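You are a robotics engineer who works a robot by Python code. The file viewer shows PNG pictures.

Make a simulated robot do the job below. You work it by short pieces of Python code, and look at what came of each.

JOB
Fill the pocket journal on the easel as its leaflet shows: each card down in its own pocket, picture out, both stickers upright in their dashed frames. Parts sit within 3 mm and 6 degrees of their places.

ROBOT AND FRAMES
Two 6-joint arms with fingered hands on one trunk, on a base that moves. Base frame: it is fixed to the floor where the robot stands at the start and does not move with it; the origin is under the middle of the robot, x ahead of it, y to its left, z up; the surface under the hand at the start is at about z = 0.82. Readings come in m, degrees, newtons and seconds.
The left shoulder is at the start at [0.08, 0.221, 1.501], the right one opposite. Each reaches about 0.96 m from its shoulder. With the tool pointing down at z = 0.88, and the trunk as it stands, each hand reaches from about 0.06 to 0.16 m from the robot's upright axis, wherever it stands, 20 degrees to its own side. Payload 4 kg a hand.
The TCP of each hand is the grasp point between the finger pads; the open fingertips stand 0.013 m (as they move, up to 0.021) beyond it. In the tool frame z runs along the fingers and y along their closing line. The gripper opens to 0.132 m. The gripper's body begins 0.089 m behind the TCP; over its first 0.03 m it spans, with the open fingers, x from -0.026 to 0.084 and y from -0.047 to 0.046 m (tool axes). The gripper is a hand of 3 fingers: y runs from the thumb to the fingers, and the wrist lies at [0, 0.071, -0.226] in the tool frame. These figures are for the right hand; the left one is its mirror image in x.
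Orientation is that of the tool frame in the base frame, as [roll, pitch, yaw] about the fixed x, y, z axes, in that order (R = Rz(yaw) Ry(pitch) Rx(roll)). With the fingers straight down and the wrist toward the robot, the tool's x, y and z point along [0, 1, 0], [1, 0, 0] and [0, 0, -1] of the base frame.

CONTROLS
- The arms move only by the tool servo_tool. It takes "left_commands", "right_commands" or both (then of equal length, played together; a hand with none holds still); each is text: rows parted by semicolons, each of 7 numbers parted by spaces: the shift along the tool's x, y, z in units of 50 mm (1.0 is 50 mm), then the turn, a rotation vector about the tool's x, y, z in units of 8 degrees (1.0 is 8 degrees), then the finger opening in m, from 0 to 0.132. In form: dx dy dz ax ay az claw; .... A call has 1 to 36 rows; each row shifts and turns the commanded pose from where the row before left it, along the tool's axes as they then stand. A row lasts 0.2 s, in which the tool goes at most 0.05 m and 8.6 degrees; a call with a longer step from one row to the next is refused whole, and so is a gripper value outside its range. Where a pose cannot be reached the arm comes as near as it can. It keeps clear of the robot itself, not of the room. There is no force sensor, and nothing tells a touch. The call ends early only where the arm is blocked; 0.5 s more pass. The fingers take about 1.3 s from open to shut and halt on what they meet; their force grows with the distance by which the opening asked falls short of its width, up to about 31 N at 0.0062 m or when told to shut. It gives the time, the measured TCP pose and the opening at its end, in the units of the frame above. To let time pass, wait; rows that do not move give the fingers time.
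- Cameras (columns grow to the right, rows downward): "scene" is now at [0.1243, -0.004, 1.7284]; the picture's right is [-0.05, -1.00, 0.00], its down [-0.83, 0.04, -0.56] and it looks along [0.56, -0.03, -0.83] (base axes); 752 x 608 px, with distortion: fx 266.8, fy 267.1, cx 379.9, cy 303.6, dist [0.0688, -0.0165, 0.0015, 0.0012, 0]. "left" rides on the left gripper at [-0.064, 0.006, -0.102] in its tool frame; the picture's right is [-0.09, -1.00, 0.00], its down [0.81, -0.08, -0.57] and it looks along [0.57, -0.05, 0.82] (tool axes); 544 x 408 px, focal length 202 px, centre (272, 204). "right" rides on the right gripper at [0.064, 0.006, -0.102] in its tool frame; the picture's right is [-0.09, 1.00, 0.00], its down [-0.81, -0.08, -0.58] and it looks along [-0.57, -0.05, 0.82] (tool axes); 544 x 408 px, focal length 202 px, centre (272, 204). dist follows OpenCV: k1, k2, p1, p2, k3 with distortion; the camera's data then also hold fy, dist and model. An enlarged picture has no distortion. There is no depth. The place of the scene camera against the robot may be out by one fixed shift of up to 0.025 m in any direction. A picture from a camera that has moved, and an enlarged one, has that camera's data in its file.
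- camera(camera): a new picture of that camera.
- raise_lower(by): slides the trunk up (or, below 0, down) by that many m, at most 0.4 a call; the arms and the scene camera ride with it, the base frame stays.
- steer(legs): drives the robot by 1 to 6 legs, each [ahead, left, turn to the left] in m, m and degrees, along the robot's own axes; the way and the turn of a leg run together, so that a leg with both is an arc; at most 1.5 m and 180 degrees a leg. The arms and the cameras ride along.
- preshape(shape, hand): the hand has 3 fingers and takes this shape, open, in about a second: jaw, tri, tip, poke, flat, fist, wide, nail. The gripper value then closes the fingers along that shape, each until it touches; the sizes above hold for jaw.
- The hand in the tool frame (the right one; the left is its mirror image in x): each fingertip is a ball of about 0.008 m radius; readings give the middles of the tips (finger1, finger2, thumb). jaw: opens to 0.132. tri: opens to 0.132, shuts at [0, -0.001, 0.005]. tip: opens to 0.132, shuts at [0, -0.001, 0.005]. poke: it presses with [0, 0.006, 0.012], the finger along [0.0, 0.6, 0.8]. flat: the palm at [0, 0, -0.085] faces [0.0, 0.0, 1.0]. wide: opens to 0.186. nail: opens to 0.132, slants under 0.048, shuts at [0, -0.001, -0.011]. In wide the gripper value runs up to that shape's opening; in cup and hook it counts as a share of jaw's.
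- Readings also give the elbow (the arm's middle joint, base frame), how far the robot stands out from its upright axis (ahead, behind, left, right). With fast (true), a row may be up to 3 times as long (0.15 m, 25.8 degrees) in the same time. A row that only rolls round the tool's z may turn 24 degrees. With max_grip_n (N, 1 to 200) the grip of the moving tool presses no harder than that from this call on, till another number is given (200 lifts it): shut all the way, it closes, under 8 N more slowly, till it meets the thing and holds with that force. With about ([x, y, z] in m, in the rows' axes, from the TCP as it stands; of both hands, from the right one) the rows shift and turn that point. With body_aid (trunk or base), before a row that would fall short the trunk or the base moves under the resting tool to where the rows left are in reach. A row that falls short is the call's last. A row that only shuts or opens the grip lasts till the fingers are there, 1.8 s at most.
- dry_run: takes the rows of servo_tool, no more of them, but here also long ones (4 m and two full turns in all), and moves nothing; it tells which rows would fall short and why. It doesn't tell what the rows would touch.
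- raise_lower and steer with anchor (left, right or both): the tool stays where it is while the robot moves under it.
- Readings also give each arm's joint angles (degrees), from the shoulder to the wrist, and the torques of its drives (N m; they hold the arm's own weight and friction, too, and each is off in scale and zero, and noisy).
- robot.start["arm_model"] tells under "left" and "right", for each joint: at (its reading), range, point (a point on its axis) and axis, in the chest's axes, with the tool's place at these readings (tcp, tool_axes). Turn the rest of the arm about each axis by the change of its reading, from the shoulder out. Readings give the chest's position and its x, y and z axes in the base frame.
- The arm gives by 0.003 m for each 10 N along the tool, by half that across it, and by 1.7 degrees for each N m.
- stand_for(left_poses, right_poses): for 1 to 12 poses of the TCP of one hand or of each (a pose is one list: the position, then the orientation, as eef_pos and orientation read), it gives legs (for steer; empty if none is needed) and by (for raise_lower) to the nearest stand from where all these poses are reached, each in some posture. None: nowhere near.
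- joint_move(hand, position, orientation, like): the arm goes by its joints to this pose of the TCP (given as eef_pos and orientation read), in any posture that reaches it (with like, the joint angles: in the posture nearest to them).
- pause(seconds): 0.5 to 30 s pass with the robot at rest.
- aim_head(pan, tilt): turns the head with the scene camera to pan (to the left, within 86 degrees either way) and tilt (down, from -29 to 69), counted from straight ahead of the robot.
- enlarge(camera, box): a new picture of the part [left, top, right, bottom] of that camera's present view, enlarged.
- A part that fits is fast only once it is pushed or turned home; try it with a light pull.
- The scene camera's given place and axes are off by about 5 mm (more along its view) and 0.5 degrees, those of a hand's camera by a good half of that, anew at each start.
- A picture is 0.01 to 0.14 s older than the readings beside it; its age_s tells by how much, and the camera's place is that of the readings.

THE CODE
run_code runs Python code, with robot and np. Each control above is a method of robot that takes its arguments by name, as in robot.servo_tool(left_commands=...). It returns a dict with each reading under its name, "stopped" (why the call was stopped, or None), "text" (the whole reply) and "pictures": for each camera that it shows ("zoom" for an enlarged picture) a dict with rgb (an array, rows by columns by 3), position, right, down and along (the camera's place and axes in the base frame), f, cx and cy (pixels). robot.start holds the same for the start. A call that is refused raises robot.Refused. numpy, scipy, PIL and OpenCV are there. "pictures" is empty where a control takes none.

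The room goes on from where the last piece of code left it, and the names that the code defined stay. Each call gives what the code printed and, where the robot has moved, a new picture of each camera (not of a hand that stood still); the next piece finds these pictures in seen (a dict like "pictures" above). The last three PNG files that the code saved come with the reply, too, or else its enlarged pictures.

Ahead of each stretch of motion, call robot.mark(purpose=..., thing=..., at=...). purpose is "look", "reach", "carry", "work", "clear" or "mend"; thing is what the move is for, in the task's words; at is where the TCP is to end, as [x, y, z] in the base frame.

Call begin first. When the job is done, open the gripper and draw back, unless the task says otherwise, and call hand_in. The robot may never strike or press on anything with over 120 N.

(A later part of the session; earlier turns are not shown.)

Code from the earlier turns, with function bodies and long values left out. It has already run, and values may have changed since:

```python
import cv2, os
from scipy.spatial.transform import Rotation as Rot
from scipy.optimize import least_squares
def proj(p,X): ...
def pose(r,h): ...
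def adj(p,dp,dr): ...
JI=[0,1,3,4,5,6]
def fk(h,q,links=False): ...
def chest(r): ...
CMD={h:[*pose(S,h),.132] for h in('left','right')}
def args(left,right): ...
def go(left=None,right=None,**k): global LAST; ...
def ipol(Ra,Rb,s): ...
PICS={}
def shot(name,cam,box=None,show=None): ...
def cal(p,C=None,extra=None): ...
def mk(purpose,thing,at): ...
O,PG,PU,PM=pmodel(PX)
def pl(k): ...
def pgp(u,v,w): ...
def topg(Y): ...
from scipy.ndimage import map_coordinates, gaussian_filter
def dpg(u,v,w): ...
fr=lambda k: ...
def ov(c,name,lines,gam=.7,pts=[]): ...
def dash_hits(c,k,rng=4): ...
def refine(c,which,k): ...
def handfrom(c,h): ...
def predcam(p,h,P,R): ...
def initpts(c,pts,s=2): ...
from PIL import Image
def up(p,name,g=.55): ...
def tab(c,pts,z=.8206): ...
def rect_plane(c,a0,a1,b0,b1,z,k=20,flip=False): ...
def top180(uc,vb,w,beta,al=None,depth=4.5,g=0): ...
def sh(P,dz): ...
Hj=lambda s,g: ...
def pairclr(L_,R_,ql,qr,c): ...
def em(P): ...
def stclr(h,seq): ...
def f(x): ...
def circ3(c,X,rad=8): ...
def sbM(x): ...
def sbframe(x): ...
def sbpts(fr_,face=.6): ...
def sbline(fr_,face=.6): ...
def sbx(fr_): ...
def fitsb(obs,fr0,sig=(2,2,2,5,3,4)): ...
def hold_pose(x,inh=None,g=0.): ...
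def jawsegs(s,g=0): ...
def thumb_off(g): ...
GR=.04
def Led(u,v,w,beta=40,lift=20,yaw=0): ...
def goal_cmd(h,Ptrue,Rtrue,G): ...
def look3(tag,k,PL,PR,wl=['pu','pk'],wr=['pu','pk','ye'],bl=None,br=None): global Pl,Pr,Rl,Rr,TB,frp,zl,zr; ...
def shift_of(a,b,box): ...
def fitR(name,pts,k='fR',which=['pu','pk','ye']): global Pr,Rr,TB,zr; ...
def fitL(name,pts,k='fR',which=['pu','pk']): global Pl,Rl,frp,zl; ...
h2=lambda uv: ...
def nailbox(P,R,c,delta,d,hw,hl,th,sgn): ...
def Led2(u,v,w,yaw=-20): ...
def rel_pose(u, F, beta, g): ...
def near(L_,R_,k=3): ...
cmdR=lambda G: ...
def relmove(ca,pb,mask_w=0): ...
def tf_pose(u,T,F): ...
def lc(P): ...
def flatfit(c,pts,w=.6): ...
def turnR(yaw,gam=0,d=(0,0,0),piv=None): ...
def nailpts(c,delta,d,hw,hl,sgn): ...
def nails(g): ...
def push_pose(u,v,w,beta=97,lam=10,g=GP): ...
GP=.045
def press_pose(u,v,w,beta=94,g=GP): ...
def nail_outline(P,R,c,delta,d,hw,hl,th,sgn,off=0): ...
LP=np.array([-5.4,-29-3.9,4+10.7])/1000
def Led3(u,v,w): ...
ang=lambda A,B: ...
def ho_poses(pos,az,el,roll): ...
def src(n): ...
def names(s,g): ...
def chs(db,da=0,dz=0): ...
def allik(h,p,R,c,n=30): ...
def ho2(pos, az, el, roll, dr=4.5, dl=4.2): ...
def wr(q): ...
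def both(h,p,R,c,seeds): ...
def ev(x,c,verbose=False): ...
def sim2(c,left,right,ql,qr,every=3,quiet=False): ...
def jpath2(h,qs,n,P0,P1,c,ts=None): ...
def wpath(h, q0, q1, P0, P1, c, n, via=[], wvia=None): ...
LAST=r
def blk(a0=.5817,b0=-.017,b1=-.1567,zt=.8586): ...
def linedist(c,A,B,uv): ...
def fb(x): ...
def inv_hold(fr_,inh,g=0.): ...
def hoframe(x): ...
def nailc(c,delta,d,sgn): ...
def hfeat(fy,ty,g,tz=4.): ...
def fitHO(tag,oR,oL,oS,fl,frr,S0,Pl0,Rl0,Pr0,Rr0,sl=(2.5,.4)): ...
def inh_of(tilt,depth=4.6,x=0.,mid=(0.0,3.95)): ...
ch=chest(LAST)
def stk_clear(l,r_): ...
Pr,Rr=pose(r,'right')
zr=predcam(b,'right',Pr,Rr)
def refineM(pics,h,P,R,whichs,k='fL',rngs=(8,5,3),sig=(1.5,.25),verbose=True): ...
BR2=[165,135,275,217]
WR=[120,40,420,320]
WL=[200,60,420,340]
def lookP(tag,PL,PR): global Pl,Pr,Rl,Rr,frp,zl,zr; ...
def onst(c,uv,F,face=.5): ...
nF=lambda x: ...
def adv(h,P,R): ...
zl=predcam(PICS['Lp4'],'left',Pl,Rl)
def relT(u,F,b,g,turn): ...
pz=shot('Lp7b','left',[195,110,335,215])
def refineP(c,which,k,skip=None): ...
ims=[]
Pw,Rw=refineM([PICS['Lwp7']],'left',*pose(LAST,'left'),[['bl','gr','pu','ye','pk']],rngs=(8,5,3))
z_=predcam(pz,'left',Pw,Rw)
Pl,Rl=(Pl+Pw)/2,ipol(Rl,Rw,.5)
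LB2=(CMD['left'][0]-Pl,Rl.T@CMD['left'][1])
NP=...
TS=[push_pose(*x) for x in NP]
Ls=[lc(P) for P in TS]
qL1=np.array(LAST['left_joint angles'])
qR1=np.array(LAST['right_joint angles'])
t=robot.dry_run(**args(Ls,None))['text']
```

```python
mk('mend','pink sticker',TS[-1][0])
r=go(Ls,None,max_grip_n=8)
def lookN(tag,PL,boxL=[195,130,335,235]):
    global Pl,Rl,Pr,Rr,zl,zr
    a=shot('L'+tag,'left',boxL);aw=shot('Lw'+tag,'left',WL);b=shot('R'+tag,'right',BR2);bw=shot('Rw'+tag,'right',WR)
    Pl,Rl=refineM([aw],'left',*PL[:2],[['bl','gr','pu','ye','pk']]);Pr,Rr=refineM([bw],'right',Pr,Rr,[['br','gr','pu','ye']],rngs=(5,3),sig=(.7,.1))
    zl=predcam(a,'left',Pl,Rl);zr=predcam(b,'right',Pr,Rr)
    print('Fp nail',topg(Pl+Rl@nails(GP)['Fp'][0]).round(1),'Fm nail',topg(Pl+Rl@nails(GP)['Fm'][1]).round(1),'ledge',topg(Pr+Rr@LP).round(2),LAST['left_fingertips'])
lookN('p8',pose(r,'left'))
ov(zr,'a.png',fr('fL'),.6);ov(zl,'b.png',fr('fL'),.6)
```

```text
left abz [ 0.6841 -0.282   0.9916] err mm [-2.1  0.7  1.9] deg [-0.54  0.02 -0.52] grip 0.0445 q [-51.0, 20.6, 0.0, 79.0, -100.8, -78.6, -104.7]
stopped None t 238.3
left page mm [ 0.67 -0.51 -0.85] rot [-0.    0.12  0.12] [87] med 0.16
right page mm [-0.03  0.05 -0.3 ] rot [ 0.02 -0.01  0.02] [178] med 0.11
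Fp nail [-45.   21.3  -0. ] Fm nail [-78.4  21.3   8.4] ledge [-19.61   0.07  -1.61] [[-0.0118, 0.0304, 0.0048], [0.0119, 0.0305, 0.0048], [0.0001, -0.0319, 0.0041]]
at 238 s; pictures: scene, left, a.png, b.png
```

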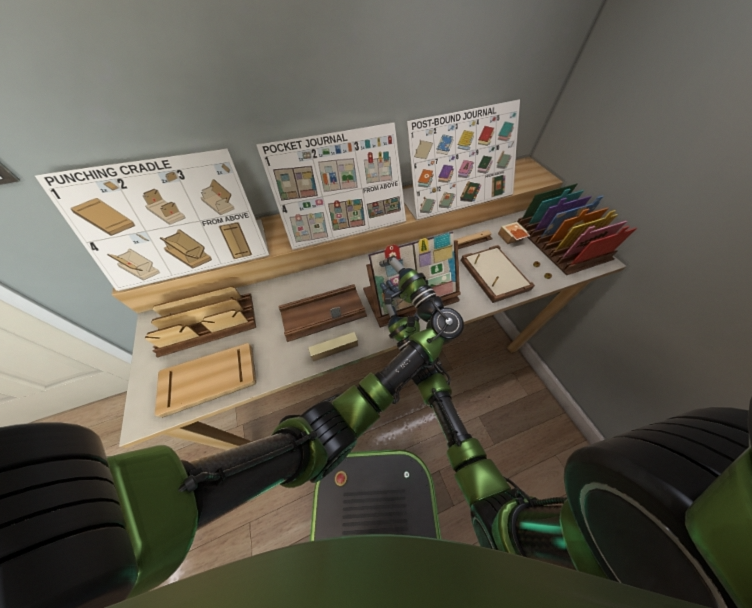

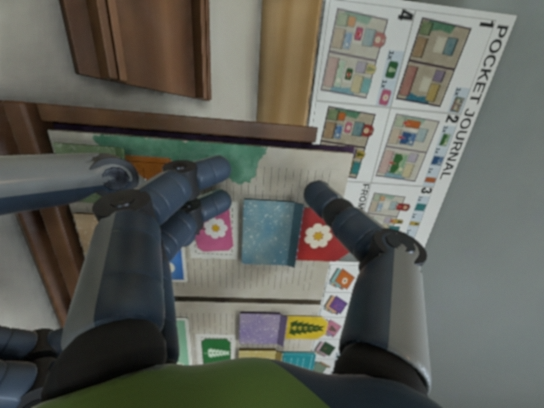

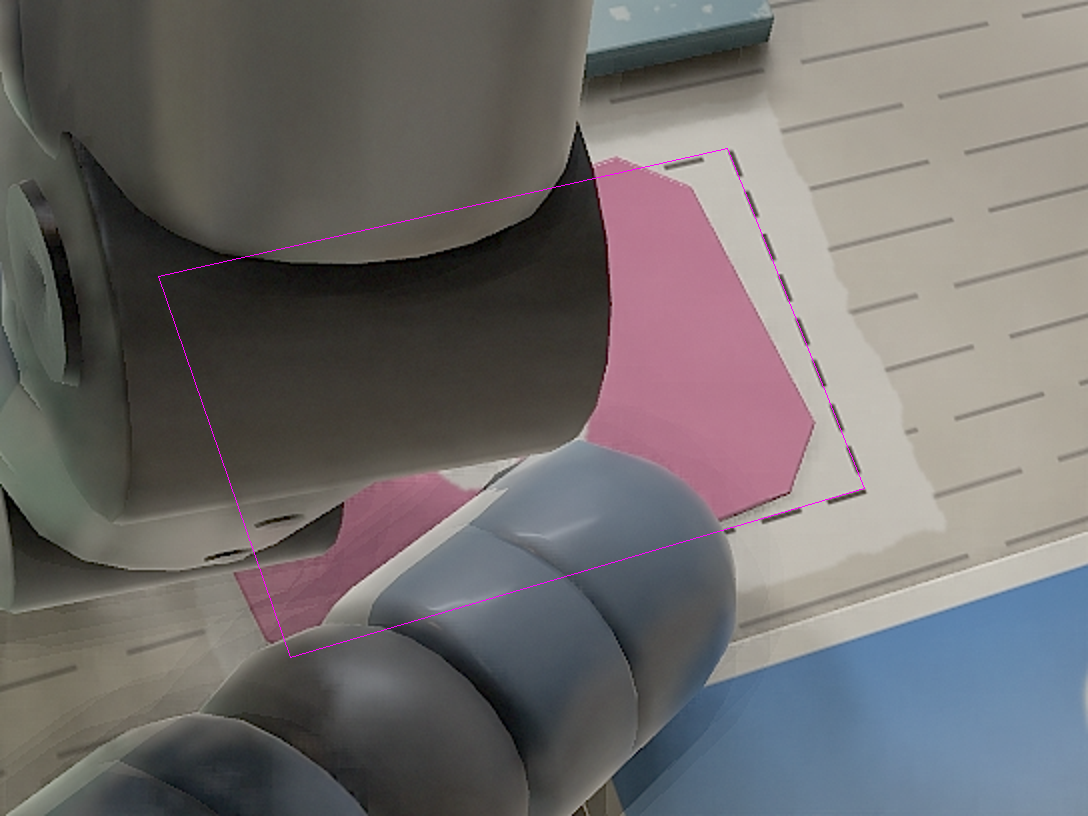

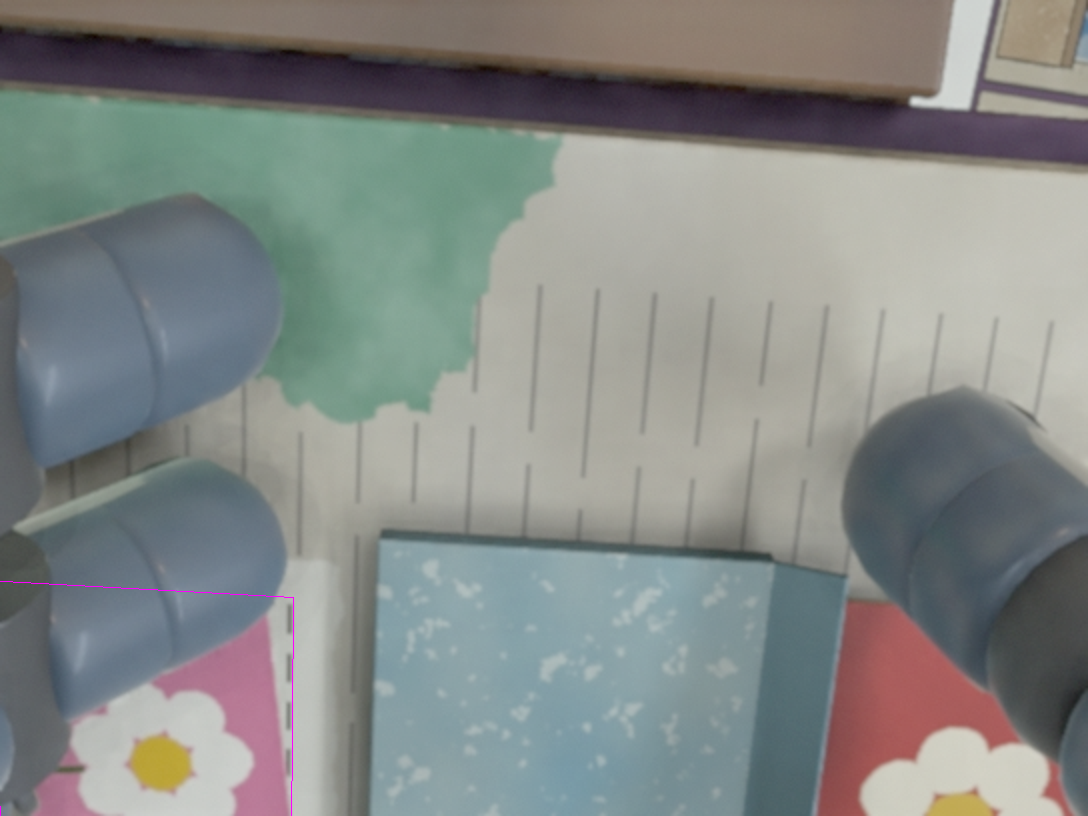

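```python
def dashcam(c,k='fL',rngs=(6,3)):
    img=gaussian_filter(c['rgb'].astype(float),(.7,.7,0));x=np.zeros(6)
    for rng in rngs:
        D=dash_hits(adj(c,x[:3],x[3:]),k,rng)
        if len(D)<6: break
        Y,UV,N=map(np.array,zip(*D))
        f=lambda x:np.r_[((proj(adj(c,x[:3],x[3:]),Y)-UV)*N).sum(1)/1.5,x[:3]/.0006,x[3:]/np.radians(.1)]
        x=least_squares(f,x,loss='cauchy',f_scale=1,x_scale=.001).x
    print('dash fit',(PG.T@x[:3]*1000).round(2),len(D));return adj(c,x[:3],x[3:])
x=flatfit(dashcam(zr),dict(TR=(616,157),UR=(692,187),LR=(815,423),BR=(790,493)),w=.9)
pl_,Rlc,_=CMD['left']
Ls=[(pl_+dpg(du,0,dw),Rlc,GP) for du,dw in((.6,-.8),(1.8,-1.1),(3.0,-1.2),(4.2,-1.2),(5.2,-1.2),(5.2,-1.2))]
mk('mend','pink sticker',Pl+dpg(5.2,0,-1.2))
r=go(Ls,None,max_grip_n=8)
lookN('p9',pose(r,'left'),[170,185,270,260])
zr=dashcam(zr);ov(zr,'a.png',fr('fL'),.6);ov(zl,'b.png',fr('fL'),.6)
```

```text
dash fit [-0.1   0.1   0.15] 47
{'TR': [-8.5, 29.1], 'UR': [-4.0, 25.5], 'LR': [-1.9, 5.7], 'BR': [-5.6, 1.2]}
centre [-22.9   13.52] turn 5.92 res 0.09
left abz [ 0.6855 -0.287   0.9907] err mm [-1.8  1.1  1.6] deg [-0.54  0.02 -0.52] grip 0.0446 q [-51.1, 21.5, 0.0, 77.6, -100.8, -78.8, -104.3]
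stopped None t 239.7
left page mm [ 1.11 -0.08 -0.1 ] rot [-0.02 -0.    0.09] [81] med 0.12
right page mm [-0.38 -0.44  0.29] rot [ 0.01 -0.01  0.03] [175] med 0.11
Fp nail [-39.6  21.6  -0.9] Fm nail [-72.9  21.7   7.4] ledge [-19.99  -0.38  -1.33] [[-0.0118, 0.0304, 0.0048], [0.0119, 0.0305, 0.0048], [0.0001, -0.0319, 0.0041]]
dash fit [-0.06  0.17  0.03] 40
at 240 s; pictures: scene, left, a.png, b.png
```

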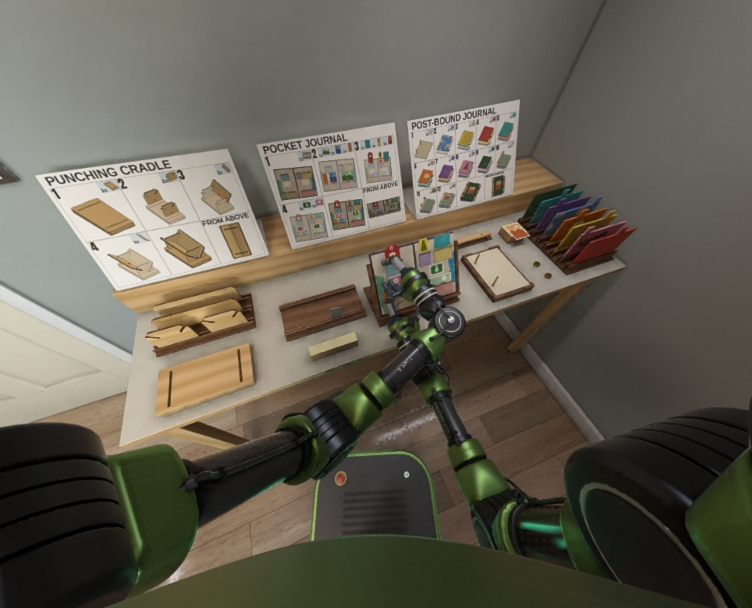

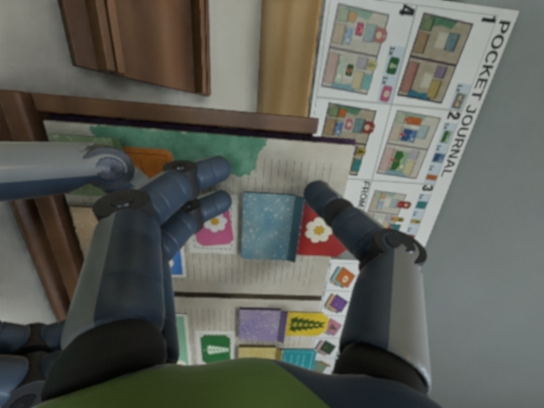

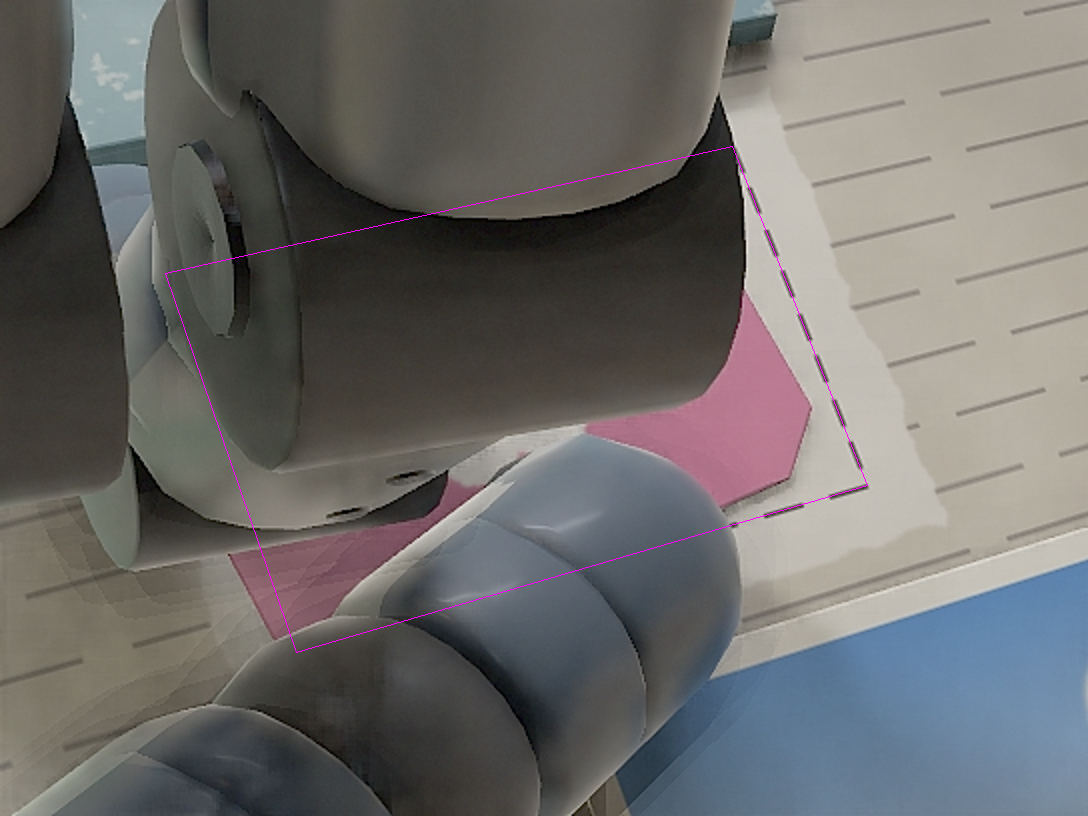

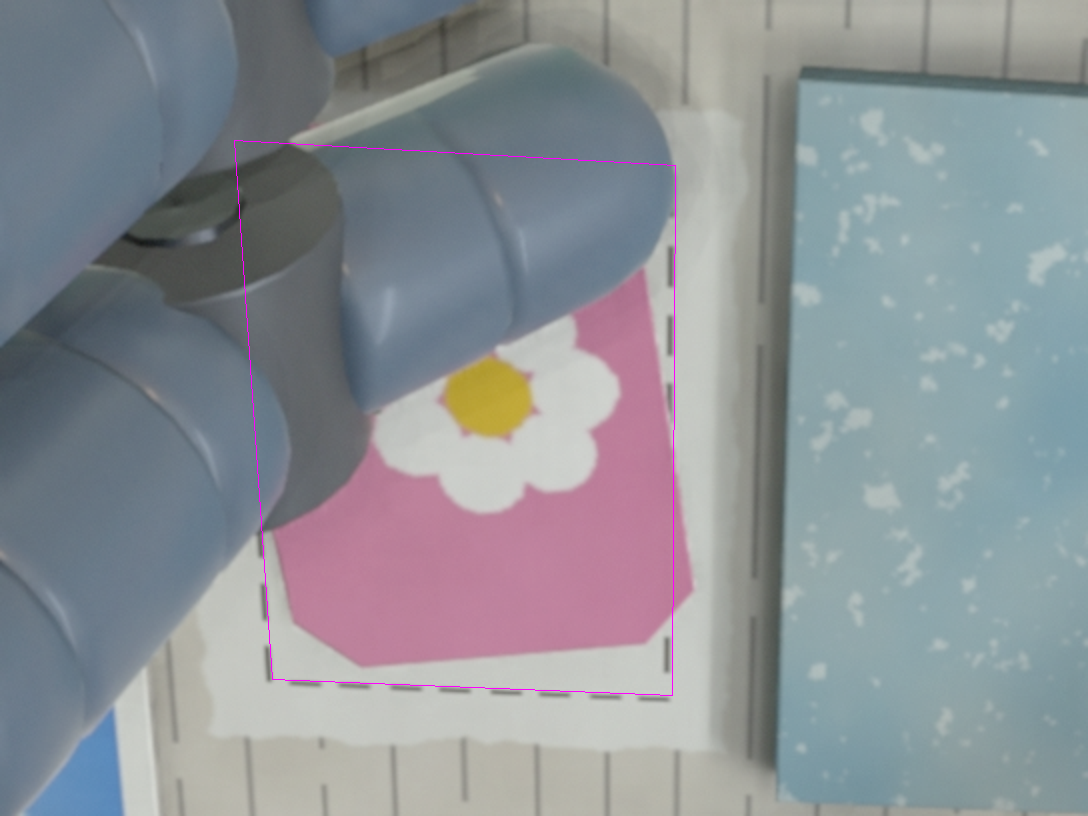

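```python
zld=dashcam(zl)
x=flatfit(zld,dict(BR=(293,622),LR=(361,667),UR=(645,643),TR=(694,590)),w=.9)
x=flatfit(zr,dict(LR=(811,407),BR=(790,480)),w=.9)
print(LAST['left_fingertips'],PICS['Lp8']['st']['left_fingertips'])
b8=shot('tmpL','left',[195,130,335,235]);print('Fp shift',shift_of(PICS['Lp8'],b8,(40,240,135,310)),'Fm',shift_of(PICS['Lp8'],b8,(30,110,135,190)))
print('green',shift_of(PICS['Lh12'],PICS['Lh13'],(250,15,380,110)),shift_of(PICS['Lh12'],PICS['Lh14'],(250,15,380,110)),PICS['Lh12']['f'])
uv=proj(cal(shot('tmp','scene')),pgp(-42,20,0))[0];print(uv)
shot('sp9','scene',[int(uv[0])-25,int(uv[1])-20,int(uv[0])+25,int(uv[1])+20],'a.png')
p=shot('Rp9z','right',[165,150,235,210]);up(p,'b.png',.5)
```

```text
dash fit [-0.47  0.35  0.33] 55
{'BR': [-5.6, 2.3], 'LR': [-2.2, 6.8], 'UR': [-5.2, 26.6], 'TR': [-9.6, 30.0]}
centre [-23.47  13.81] turn 8.29 res 0.04
{'LR': [-2.1, 6.6], 'BR': [-5.5, 1.7]}
centre [-23.52  13.02] turn 9.46 res 0.11
[[-0.0118, 0.0304, 0.0048], [0.0119, 0.0305, 0.0048], [0.0001, -0.0319, 0.0041]] [[-0.0118, 0.0304, 0.0048], [0.0119, 0.0305, 0.0048], [0.0001, -0.0319, 0.0041]]
Fp shift (np.float64(-0.03), np.float64(0.62), 0.987) Fm (np.float64(-0.3), np.float64(0.05), 0.975)
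green (np.float64(0.58), np.float64(2.12), 0.926) (np.float64(0.34), np.float64(3.98), 0.908) 1143.3
[389.818 280.632]
at 240 s; pictures: a.png, b.png
```

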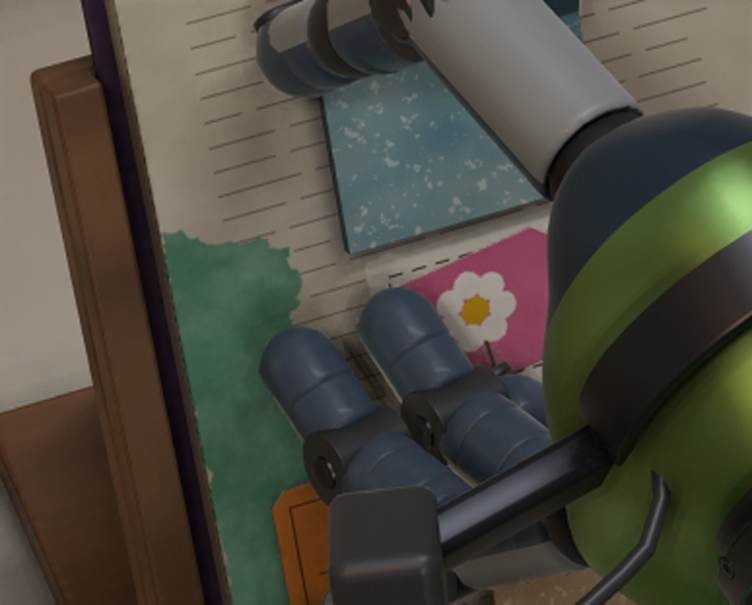

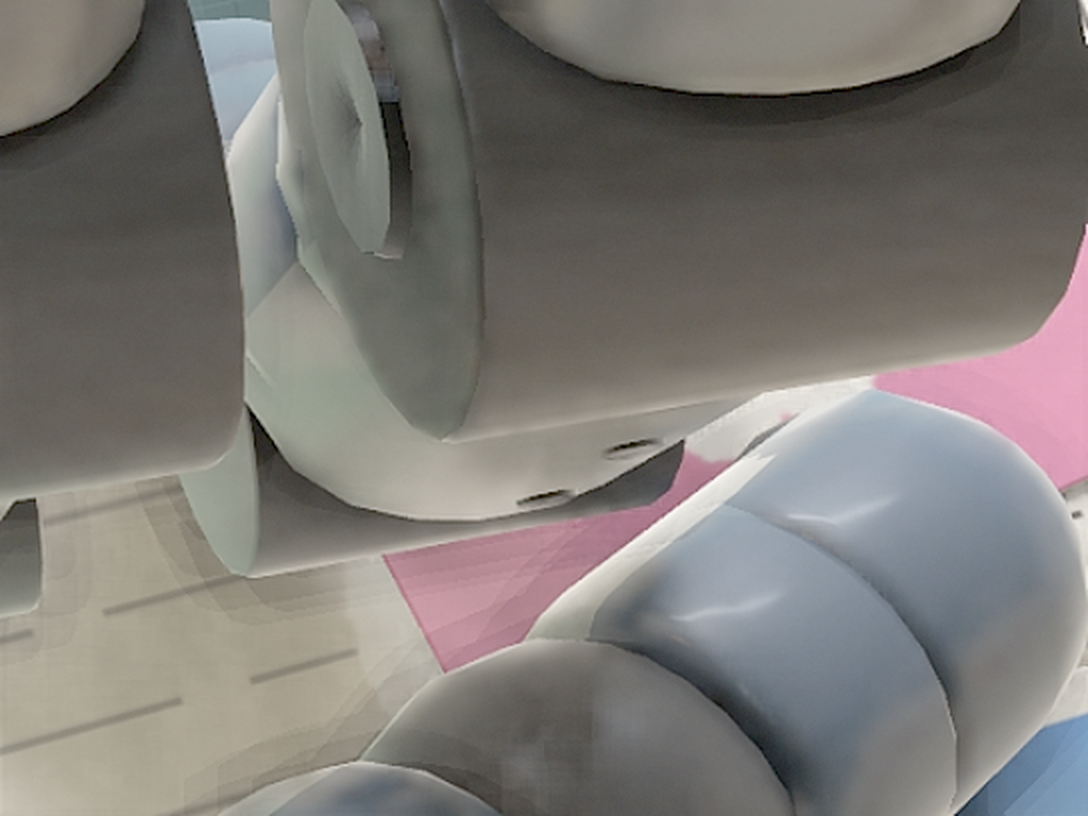

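```python
n0=topg(Pl+Rl@nails(GP)['Fp'][0]);pl_,Rlc,_=CMD['left'];print(n0)
WPs=[(-39.6,21.6,1.6),(-41,21.2,3.2),(-45,20,3.2),(-48.3,19.2,1.6),(-48.6,19,-1),(-48.2,19,-2.9),(-47.8,19,-3.1)]
Ls=[(pl_+dpg(*(np.array(w)-n0)),Rlc,GP) for w in WPs]
for w in [(-48,19,-3),(-39.6,19,-3)]: print(near((Pl+dpg(*(np.array(w)-n0)),Rl,GP),(Pr,Rr,GR),2),topg(Pl+dpg(*(np.array(w)-n0))+Rl@np.array([0,-.0319,.004])).round(1))
mk('mend','pink sticker',Pl+dpg(*(np.array(WPs[-1])-n0)))
r=go(Ls,None,max_grip_n=8)
lookN('p10',pose(r,'left'),[170,185,270,260])
b=shot('Lp10b','left',[195,130,335,235]);print('Fp shift',shift_of(PICS['Lp8'],b,(40,240,135,310)),'Fm',shift_of(PICS['Lp8'],b,(30,110,135,190)))
zr=dashcam(zr);ov(zr,'a.png',fr('fL'),.6);zld=dashcam(zl);ov(zld,'b.png',fr('fL'),.6)
shot('sp10','scene',[365,261,415,301],'c.png');
```

```text
[-39.5745  21.6286  -0.9043]
[(('Fb1', 'T1'), 4.3), (('Fb1', 'T0'), 4.4)] [-61.5  81.4  13.6]
[(('Fb0', 'T0'), 1.5), (('Fb1', 'T0'), 1.5)] [-53.1  81.4  13.6]
left abz [ 0.6844 -0.2791  0.9887] err mm [-3.3  0.3  2.9] deg [-0.45  0.07 -0.42] grip 0.0443 q [-50.8, 20.2, 0.0, 79.1, -100.7, -78.5, -104.4]
stopped None t 241.2
left page mm [ 1.2  -0.84 -0.58] rot [0.05 0.22 0.14] [93] med 0.12
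right page mm [ 0.26  0.24 -0.18] rot [ 0.01 -0.    0.02] [177] med 0.1
Fp nail [-47.5  18.6  -1.6] Fm nail [-80.8  18.6   7. ] ledge [-19.74  -0.14  -1.51] [[-0.0118, 0.0304, 0.0048], [0.0119, 0.0305, 0.0048], [0.0001, -0.0319, 0.0041]]
Fp shift (np.float64(0.36), np.float64(1.14), 0.986) Fm (np.float64(0.03), np.float64(-0.09), 0.988)
dash fit [-0.13  0.08  0.44] 45
dash fit [-1.03  0.26  1.24] 57
at 241 s; pictures: scene, left, a.png, b.png, c.png
```

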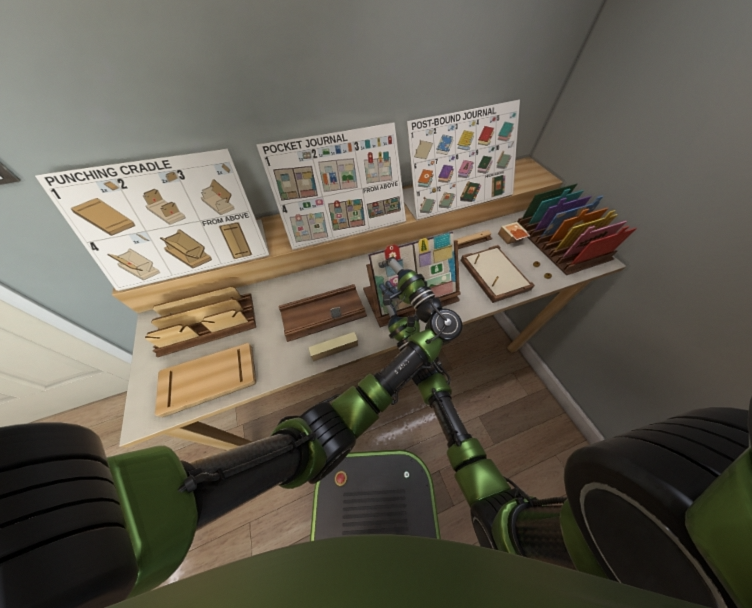

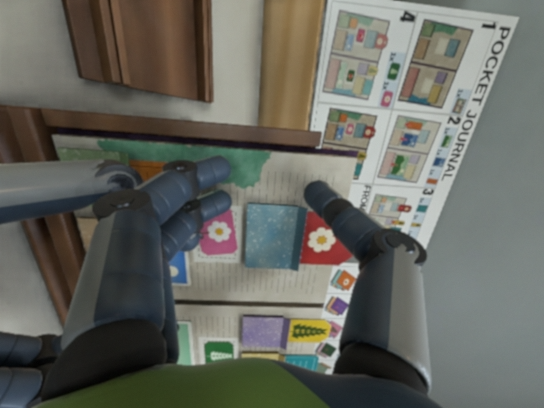

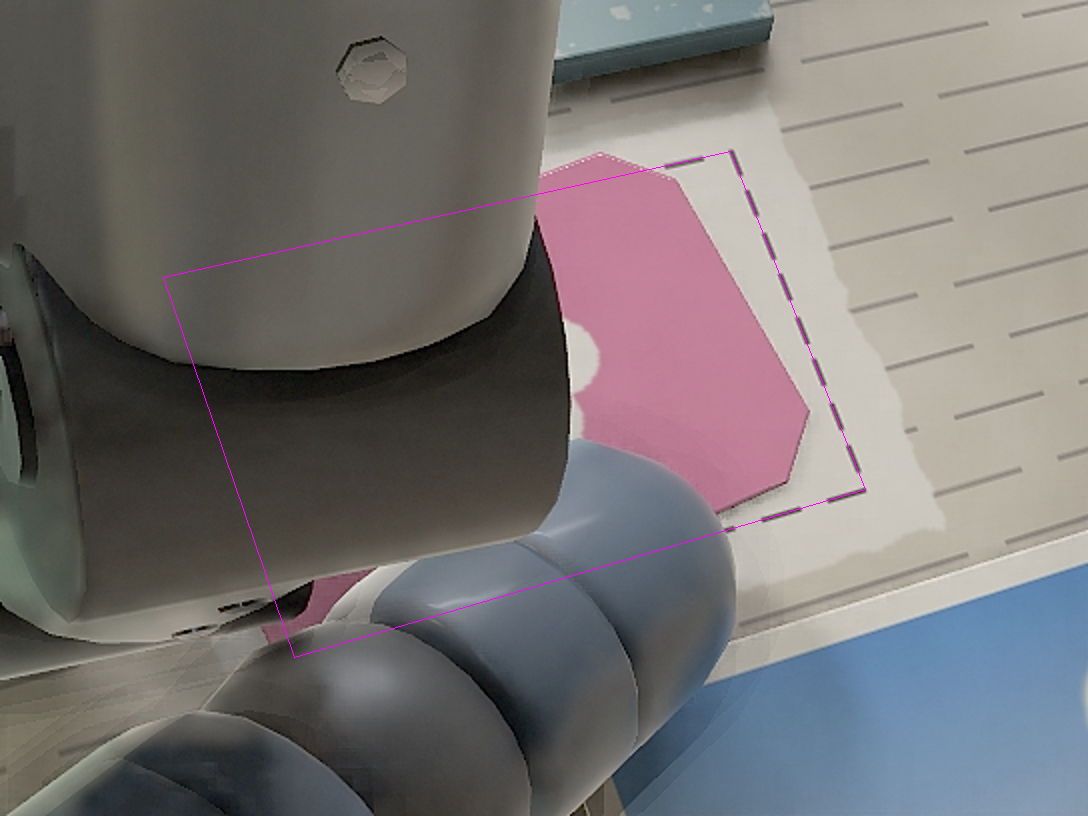

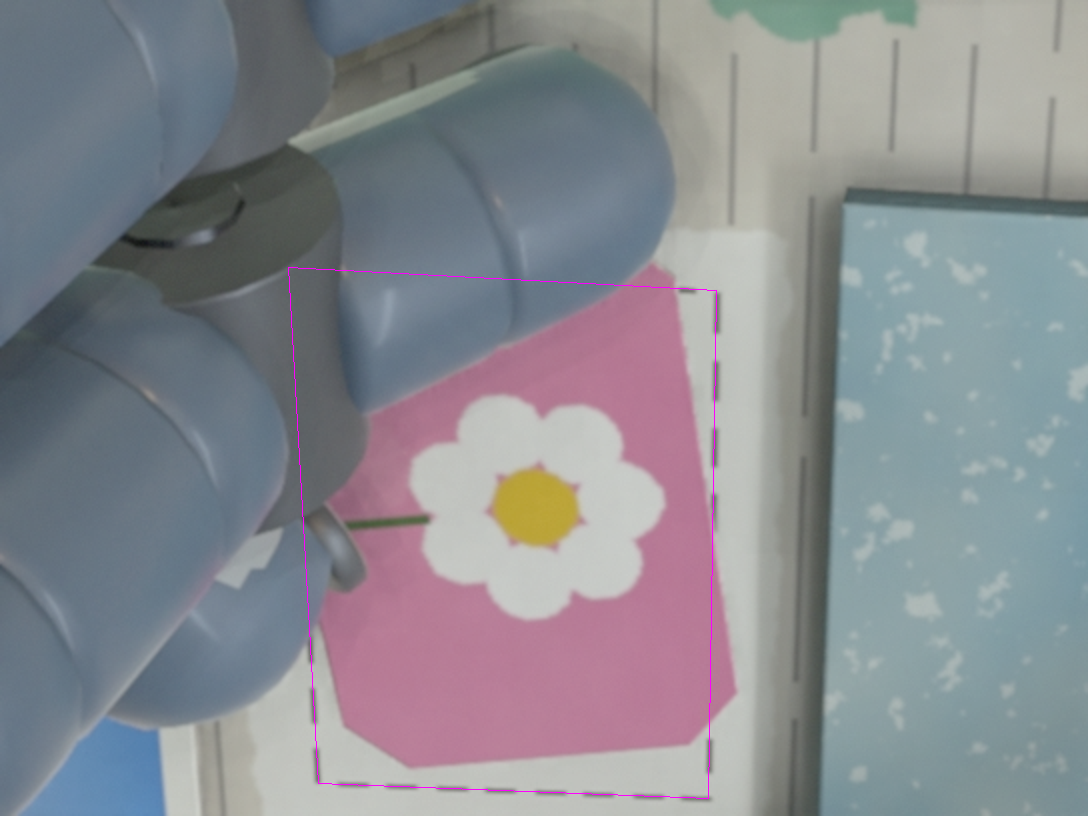

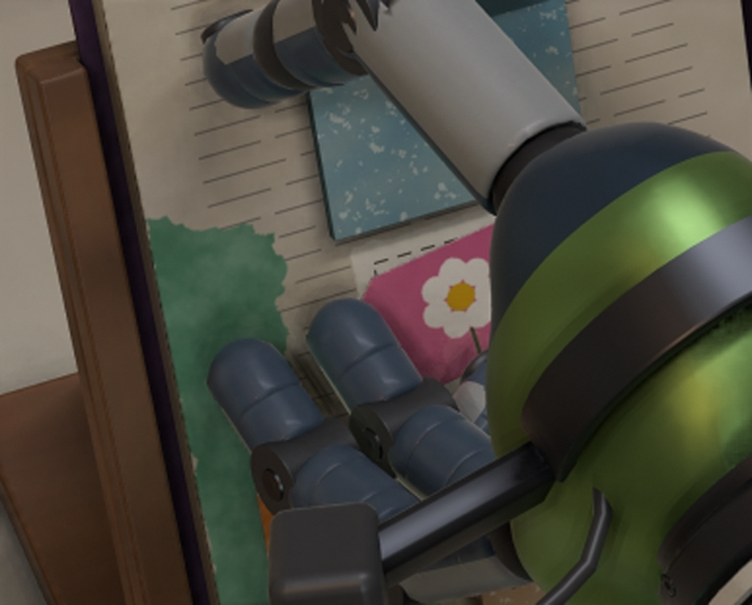

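```python
x=flatfit(zld,dict(BR=(343,724),LR=(410,768),UR=(689,744),TR=(737,692),TL=(675,277)),w=.9)
pl_,Rlc,_=CMD['left']
Ls=[(pl_+dpg(*d),Rlc,GP) for d in((.8,0,-.4),(2.2,.1,-.6),(3.6,.5,-.6),(4.9,1.0,-.6),(6.1,1.4,-.6),(7.0,1.7,-.6),(7.0,1.7,-.6))]
mk('mend','pink sticker',Pl+dpg(7,1.7,-.6))
r=go(Ls,None,max_grip_n=8)
lookN('p11',pose(r,'left'),[170,185,270,260])
b=shot('Lp11b','left',[195,130,335,235]);print('Fp shift',shift_of(PICS['Lp8'],b,(40,240,135,310)),'Fm',shift_of(PICS['Lp8'],b,(30,110,135,190)))
zr=dashcam(zr);ov(zr,'a.png',fr('fL'),.6);zld=dashcam(zl);ov(zld,'b.png',fr('fL'),.6)
shot('sp11','scene',[365,261,415,301],'c.png');
```

```text
{'BR': [-5.8, 2.3], 'LR': [-2.3, 6.9], 'UR': [-5.3, 26.7], 'TR': [-9.8, 30.1], 'TL': [-41.7, 25.4]}
centre [-23.66  13.88] turn 8.37 res 0.21
left abz [ 0.684  -0.2835  0.9874] err mm [-5.8  2.2  0.5] deg [-0.38  0.34 -0.49] grip 0.0435 q [-51.0, 21.1, 0.0, 78.1, -100.5, -78.6, -104.6]
stopped None t 242.7
left page mm [1.25 1.32 0.37] rot [0.05 0.04 0.1 ] [88] med 0.14
right page mm [-0.84 -0.4   0.57] rot [ 0.02 -0.01  0.02] [177] med 0.11
Fp nail [-43.1  19.3  -0.8] Fm nail [-76.5  19.5   7.7] ledge [-20.58  -0.54  -0.94] [[-0.0118, 0.0304, 0.0048], [0.0124, 0.0301, 0.0052], [0.0001, -0.0319, 0.0041]]
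Fp shift (np.float64(2.0), np.float64(-1.92), 0.981) Fm (np.float64(-0.33), np.float64(-0.1), 0.981)
dash fit [-0.2   0.04  0.41] 45
dash fit [-0.77  0.52  0.98] 61
at 243 s; pictures: scene, left, a.png, b.png, c.png
```

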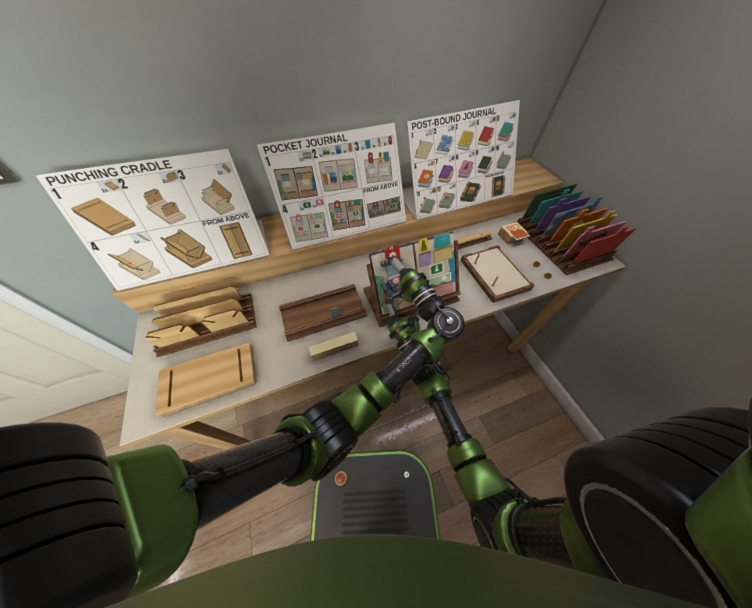

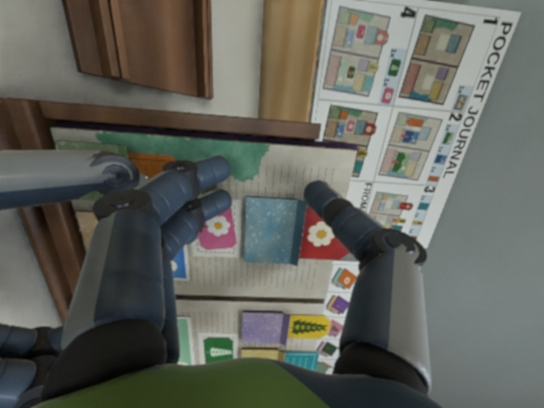

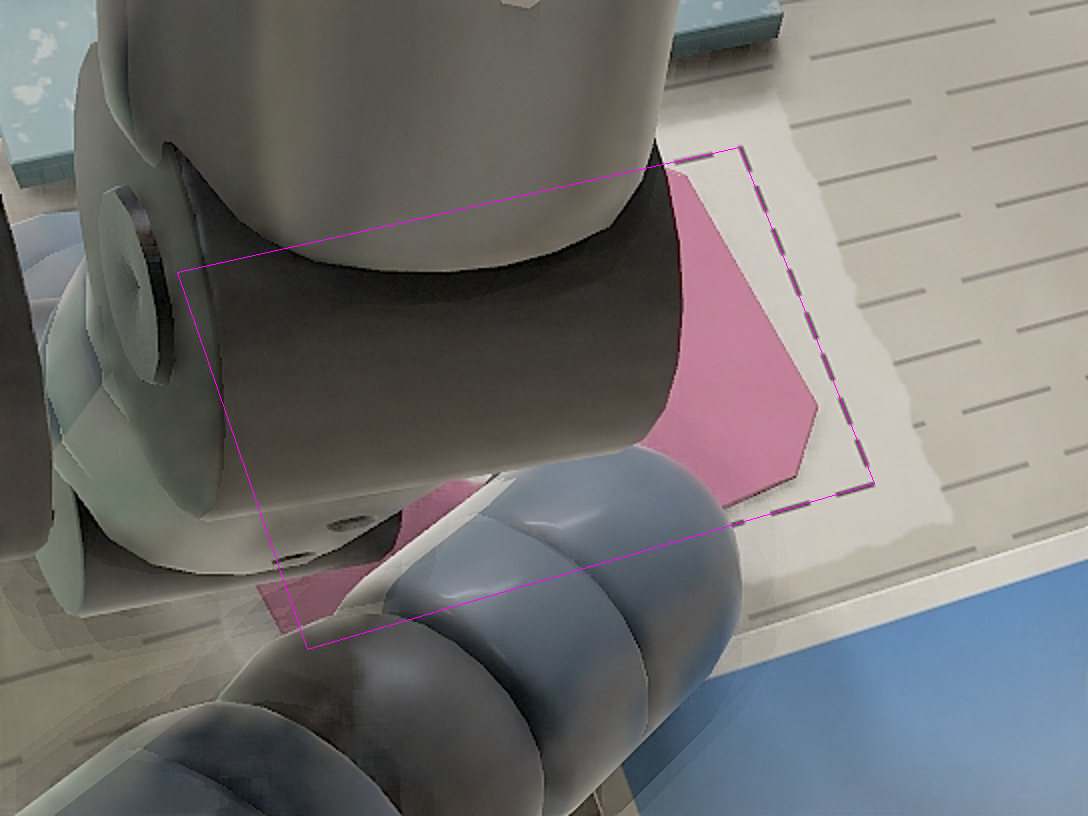

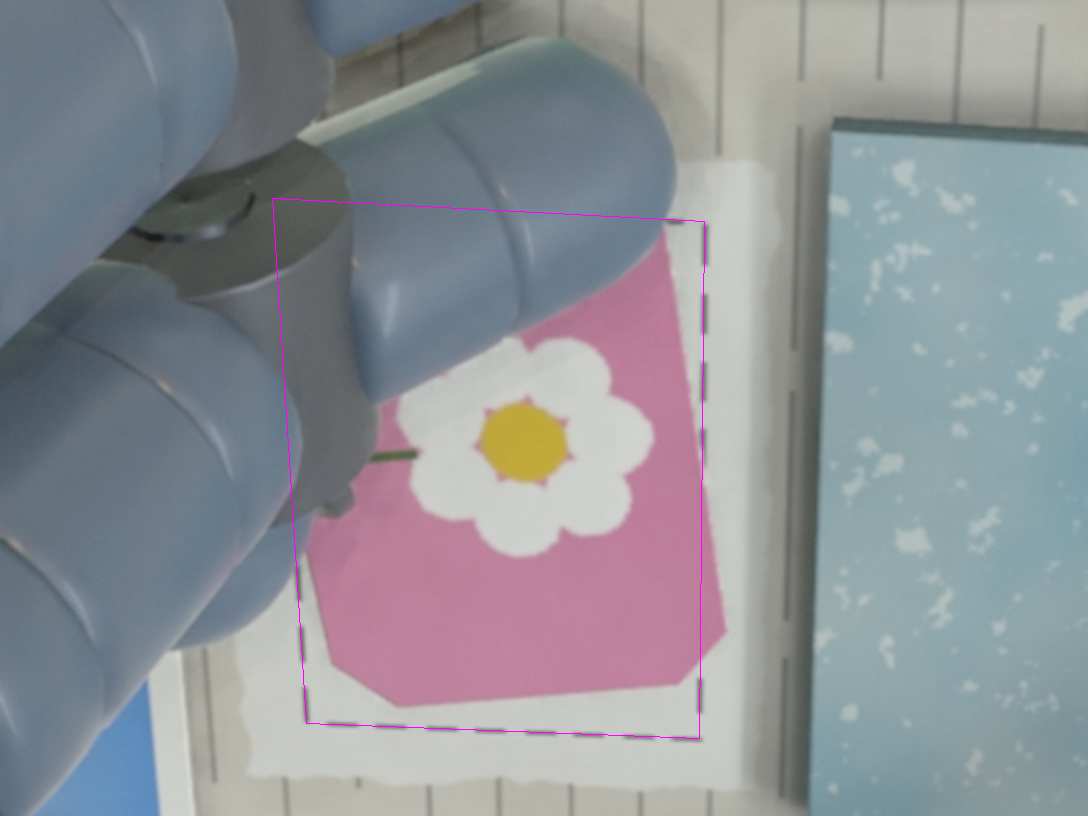

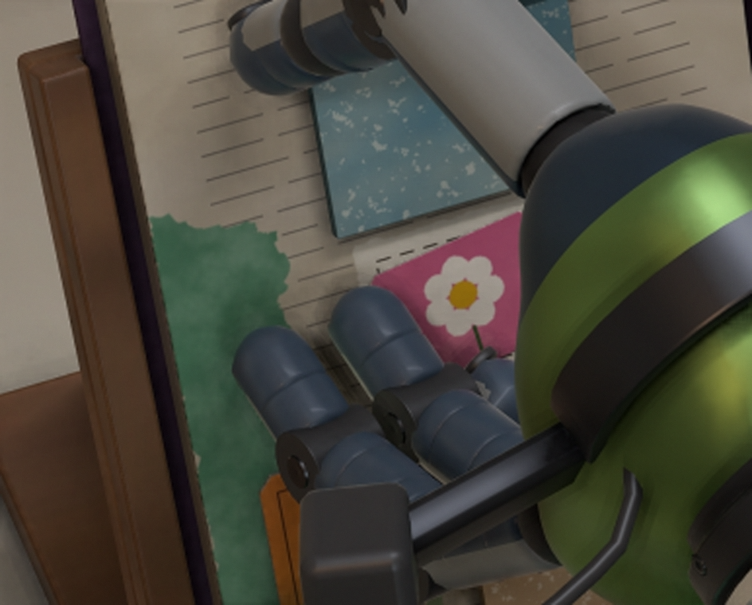

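```python
def jac(h,q,c):
    q=np.array(q,float);T0=c[0]+c[1]@fk(h,q)[0];J=[]
    for i in JI:
        qq=q.copy();qq[i]+=.01;J.append((c[0]+c[1]@fk(h,qq)[0]-T0)/np.radians(.01))
    return np.array(J)
def frc(a,b,h='left'):
    d=(np.array(b[h+'_joint torques'])-np.array(a[h+'_joint torques']))[JI];J=jac(h,b[h+'_joint angles'],chest(b))
    w=np.array([.4,.4,.6,1.5,1.5,1.5])
    F=np.linalg.lstsq(J*w[:,None],d*w,rcond=None)[0];return (PG.T@F).round(1),d.round(2)
for k in('Lp9','Lp10','Lp11'): print(k,*frc(PICS['Lp8']['st'],PICS[k]['st']))
for k in('Lh13','Lh14'): print(k,*frc(PICS['Lh12']['st'],PICS[k]['st']))
print('Lh16',*frc(PICS['Lh15']['st'],PICS['Lh16']['st']))
for k in('Lp8','Lp9','Lp10','Lp11'): print(k,PICS[k]['st']['left_joint torques'],PICS[k]['st']['right_joint torques'],PICS[k]['st']['chest position'])
x=flatfit(zld,dict(BR=(332,663),LR=(399,707),UR=(679,683),TR=(726,631)),w=.9)
print(topg(CMD['left'][0]+CMD['left'][1]@nails(GP)['Fp'][0]))
```

```text
Lp9 [ 1.2 -0.1 -1.4] [-0.01  0.26 -0.5   0.2   0.32  0.01]
Lp10 [ 2.4  0.9 -4.8] [ 0.94  0.22 -0.61  0.29  0.8   0.21]
Lp11 [ 5.7  2.  -9.8] [ 1.74  0.62 -0.58  0.71  1.77  0.61]
Lh13 [ 2.5  0.5 -3.8] [ 0.32  0.88 -0.86  0.37  0.67  0.21]
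Lh14 [ 2.4  0.5 -4.3] [ 0.72  0.31 -0.36  0.47  0.71  0.18]
Lh16 [ 1.6  0.9 -6.2] [ 1.76  0.33 -1.18  0.4   0.27  0.08]
Lp8 [0.02, 19.38, -0.16, 10.04, -1.23, 0.17, 0.05] [-2.15, 6.76, -0.57, 6.54, 0.02, -0.42, 0.32] [0.1407, -0.001, 1.3504]
Lp9 [0.01, 19.64, 0.15, 9.54, -1.03, 0.49, 0.06] [-2.16, 7.42, -0.71, 7.22, 0.03, -0.37, 0.27] [0.1397, -0.0002, 1.3518]
Lp10 [0.96, 19.6, -0.13, 9.43, -0.94, 0.97, 0.26] [-2.32, 6.77, -0.71, 6.99, 0.04, -0.12, 0.22] [0.1395, -0.0002, 1.3519]
Lp11 [1.76, 20.0, 0.39, 9.46, -0.52, 1.94, 0.66] [-1.65, 6.98, -0.73, 7.52, 0.03, -0.04, 0.19] [0.1388, -0.0, 1.3499]
{'BR': [-5.8, 2.3], 'LR': [-2.3, 6.9], 'UR': [-5.3, 26.7], 'TR': [-9.7, 30.0]}
centre [-23.58  13.87] turn 8.31 res 0.05
[-40.7149  20.1267  -5.8598]
at 243 s; pictures: none, as the robot has not moved
```

```python
for k,fc,pts in (('Lh13',{'fRBR':(357,688),'fRTR':(772,709)},dict(BR=(396,656),LR=(464,704),UR=(757,690),TR=(809,636))),('Lh14',{'fRBR':(362,669),'fRTR':(778,690)},dict(BR=(368,633),LR=(433,686),UR=(729,694),TR=(786,645)))):
    p=PICS[k];P_,R_=pose(p['st'],'left');c_=initpts(predcam(p,'left',P_,R_),fc);c_=refine(c_,['pu','ye'],'fR');P_,R_=handfrom(c_,'left')
    x=flatfit(c_,pts,w=.9);n_=topg(P_+R_@nails(GP)['Fp'][0]);th=x[2]
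    v=n_[1]-1.5;edge=x[0]-20/np.cos(th)-(v-x[1])*np.tan(th)
    print(k,'nail',n_.round(1),'edge',round(edge,1),'nail-edge',round(n_[0]-edge,1),'rot vs plan',np.degrees(PG.T@Rot.from_matrix(R_@push_pose(0,0,0,91,15)[1].T).as_rotvec()).round(1))
P_,R_=handfrom(zld,'left');n_=topg(P_+R_@nails(GP)['Fp'][0]);print('now',n_.round(1),topg(Pl+Rl@nails(GP)['Fp'][0]).round(1),'edge',-23.58-20/np.cos(.145)-(n_[1]-1.5-13.87)*np.tan(.145),np.degrees(PG.T@Rot.from_matrix(R_@push_pose(0,0,0,91,15)[1].T).as_rotvec()).round(1))
c9=dashcam(predcam(PICS['Lp9'],'left',*refineM([PICS['Lwp9']],'left',*pose(PICS['Lp9']['st'],'left'),[['bl','gr','pu','ye','pk']])));P_,R_=handfrom(c9,'left');print('p9',topg(P_+R_@nails(GP)['Fp'][0]).round(1))
p=shot('sp11z','scene',[380,274,400,290],'a.png')
```

```text
refine [ 0.   0.2 -0.2] [-0.13 -0.    0.01] 40 26
{'BR': [131.2, 3.1], 'LR': [134.7, 7.4], 'UR': [132.4, 27.2], 'TR': [127.9, 30.7]}
centre [113.67  15.04] turn 6.63 res 0.08
Lh13 nail [93.9 21.4 -1.3] edge 93.0 nail-edge 0.9 rot vs plan [-0.7 -0.7 -0.4]
refine [-0.2  0.2 -0. ] [-0.09  0.    0.01] 39 11
{'BR': [131.0, 0.9], 'LR': [134.9, 5.0], 'UR': [134.4, 24.9], 'TR': [130.3, 28.7]}
centre [114.64  14.36] turn 1.51 res 0.1
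Lh14 nail [95.6 20.9 -1.5] edge 94.5 nail-edge 1.1 rot vs plan [-0.7 -0.7 -0.4]
now [-43.9  19.9   0.2] [-43.1  19.3  -0.8] edge -44.45096255593875 [ 0.4 -0.8 -0.4]
left page mm [ 1.11 -0.08 -0.1 ] rot [-0.02 -0.    0.09] [81] med 0.12
dash fit [-0.47  0.35  0.33] 55
p9 [-40.1  22.   -0.6]
at 243 s; pictures: a.png
```

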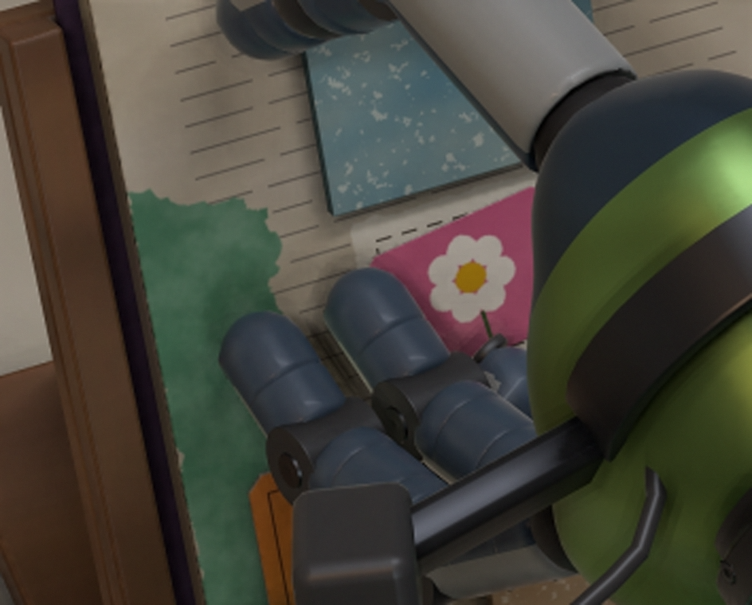

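```python
pl_,Rlc,_=CMD['left']
Ls=[(pl_+dpg(*d),Rlc,GP) for d in((0,0,.7),(.5,.1,1.2),(1.1,.2,1.3),(1.7,.3,1.3),(1.7,.3,1.3))]
mk('mend','pink sticker',Pl+dpg(3,.5,0))
r=go(Ls,None,max_grip_n=8)
lookN('p12',pose(r,'left'),[170,185,270,260])
b=shot('Lp12b','left',[195,130,335,235]);print('Fp shift',shift_of(PICS['Lp8'],b,(40,240,135,310)),'force',frc(PICS['Lp8']['st'],LAST)[0])
zr=dashcam(zr);ov(zr,'a.png',fr('fL'),.6);zld=dashcam(zl);ov(zld,'b.png',fr('fL'),.6)
P_,R_=handfrom(zld,'left');print(topg(P_+R_@nails(GP)['Fp'][0]).round(1))
```

```text
left abz [ 0.684  -0.2874  0.9895] err mm [-4.2  0.4  1.7] deg [-0.41  0.21 -0.51] grip 0.0442 q [-51.1, 21.4, 0.0, 77.7, -100.7, -78.7, -104.3]
stopped None t 243.9
left page mm [ 0.35  0.09 -0.22] rot [-0.06  0.11  0.2 ] [82] med 0.19
right page mm [ 0.75  0.58 -0.58] rot [ 0.01 -0.   -0.  ] [177] med 0.11
Fp nail [-40.1  19.9  -0.3] Fm nail [-73.4  20.    8.2] ledge [-19.83   0.04  -1.51] [[-0.0118, 0.0304, 0.0048], [0.0124, 0.0315, 0.0054], [0.0001, -0.0319, 0.0041]]
Fp shift (np.float64(-2.19), np.float64(-0.91), 0.975) force [ 1.8  0.4 -4.6]
dash fit [0.03 0.06 0.03] 45
dash fit [-0.63  0.53  0.25] 31
[-40.7  20.5  -0. ]
at 244 s; pictures: scene, right, a.png, b.png
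```

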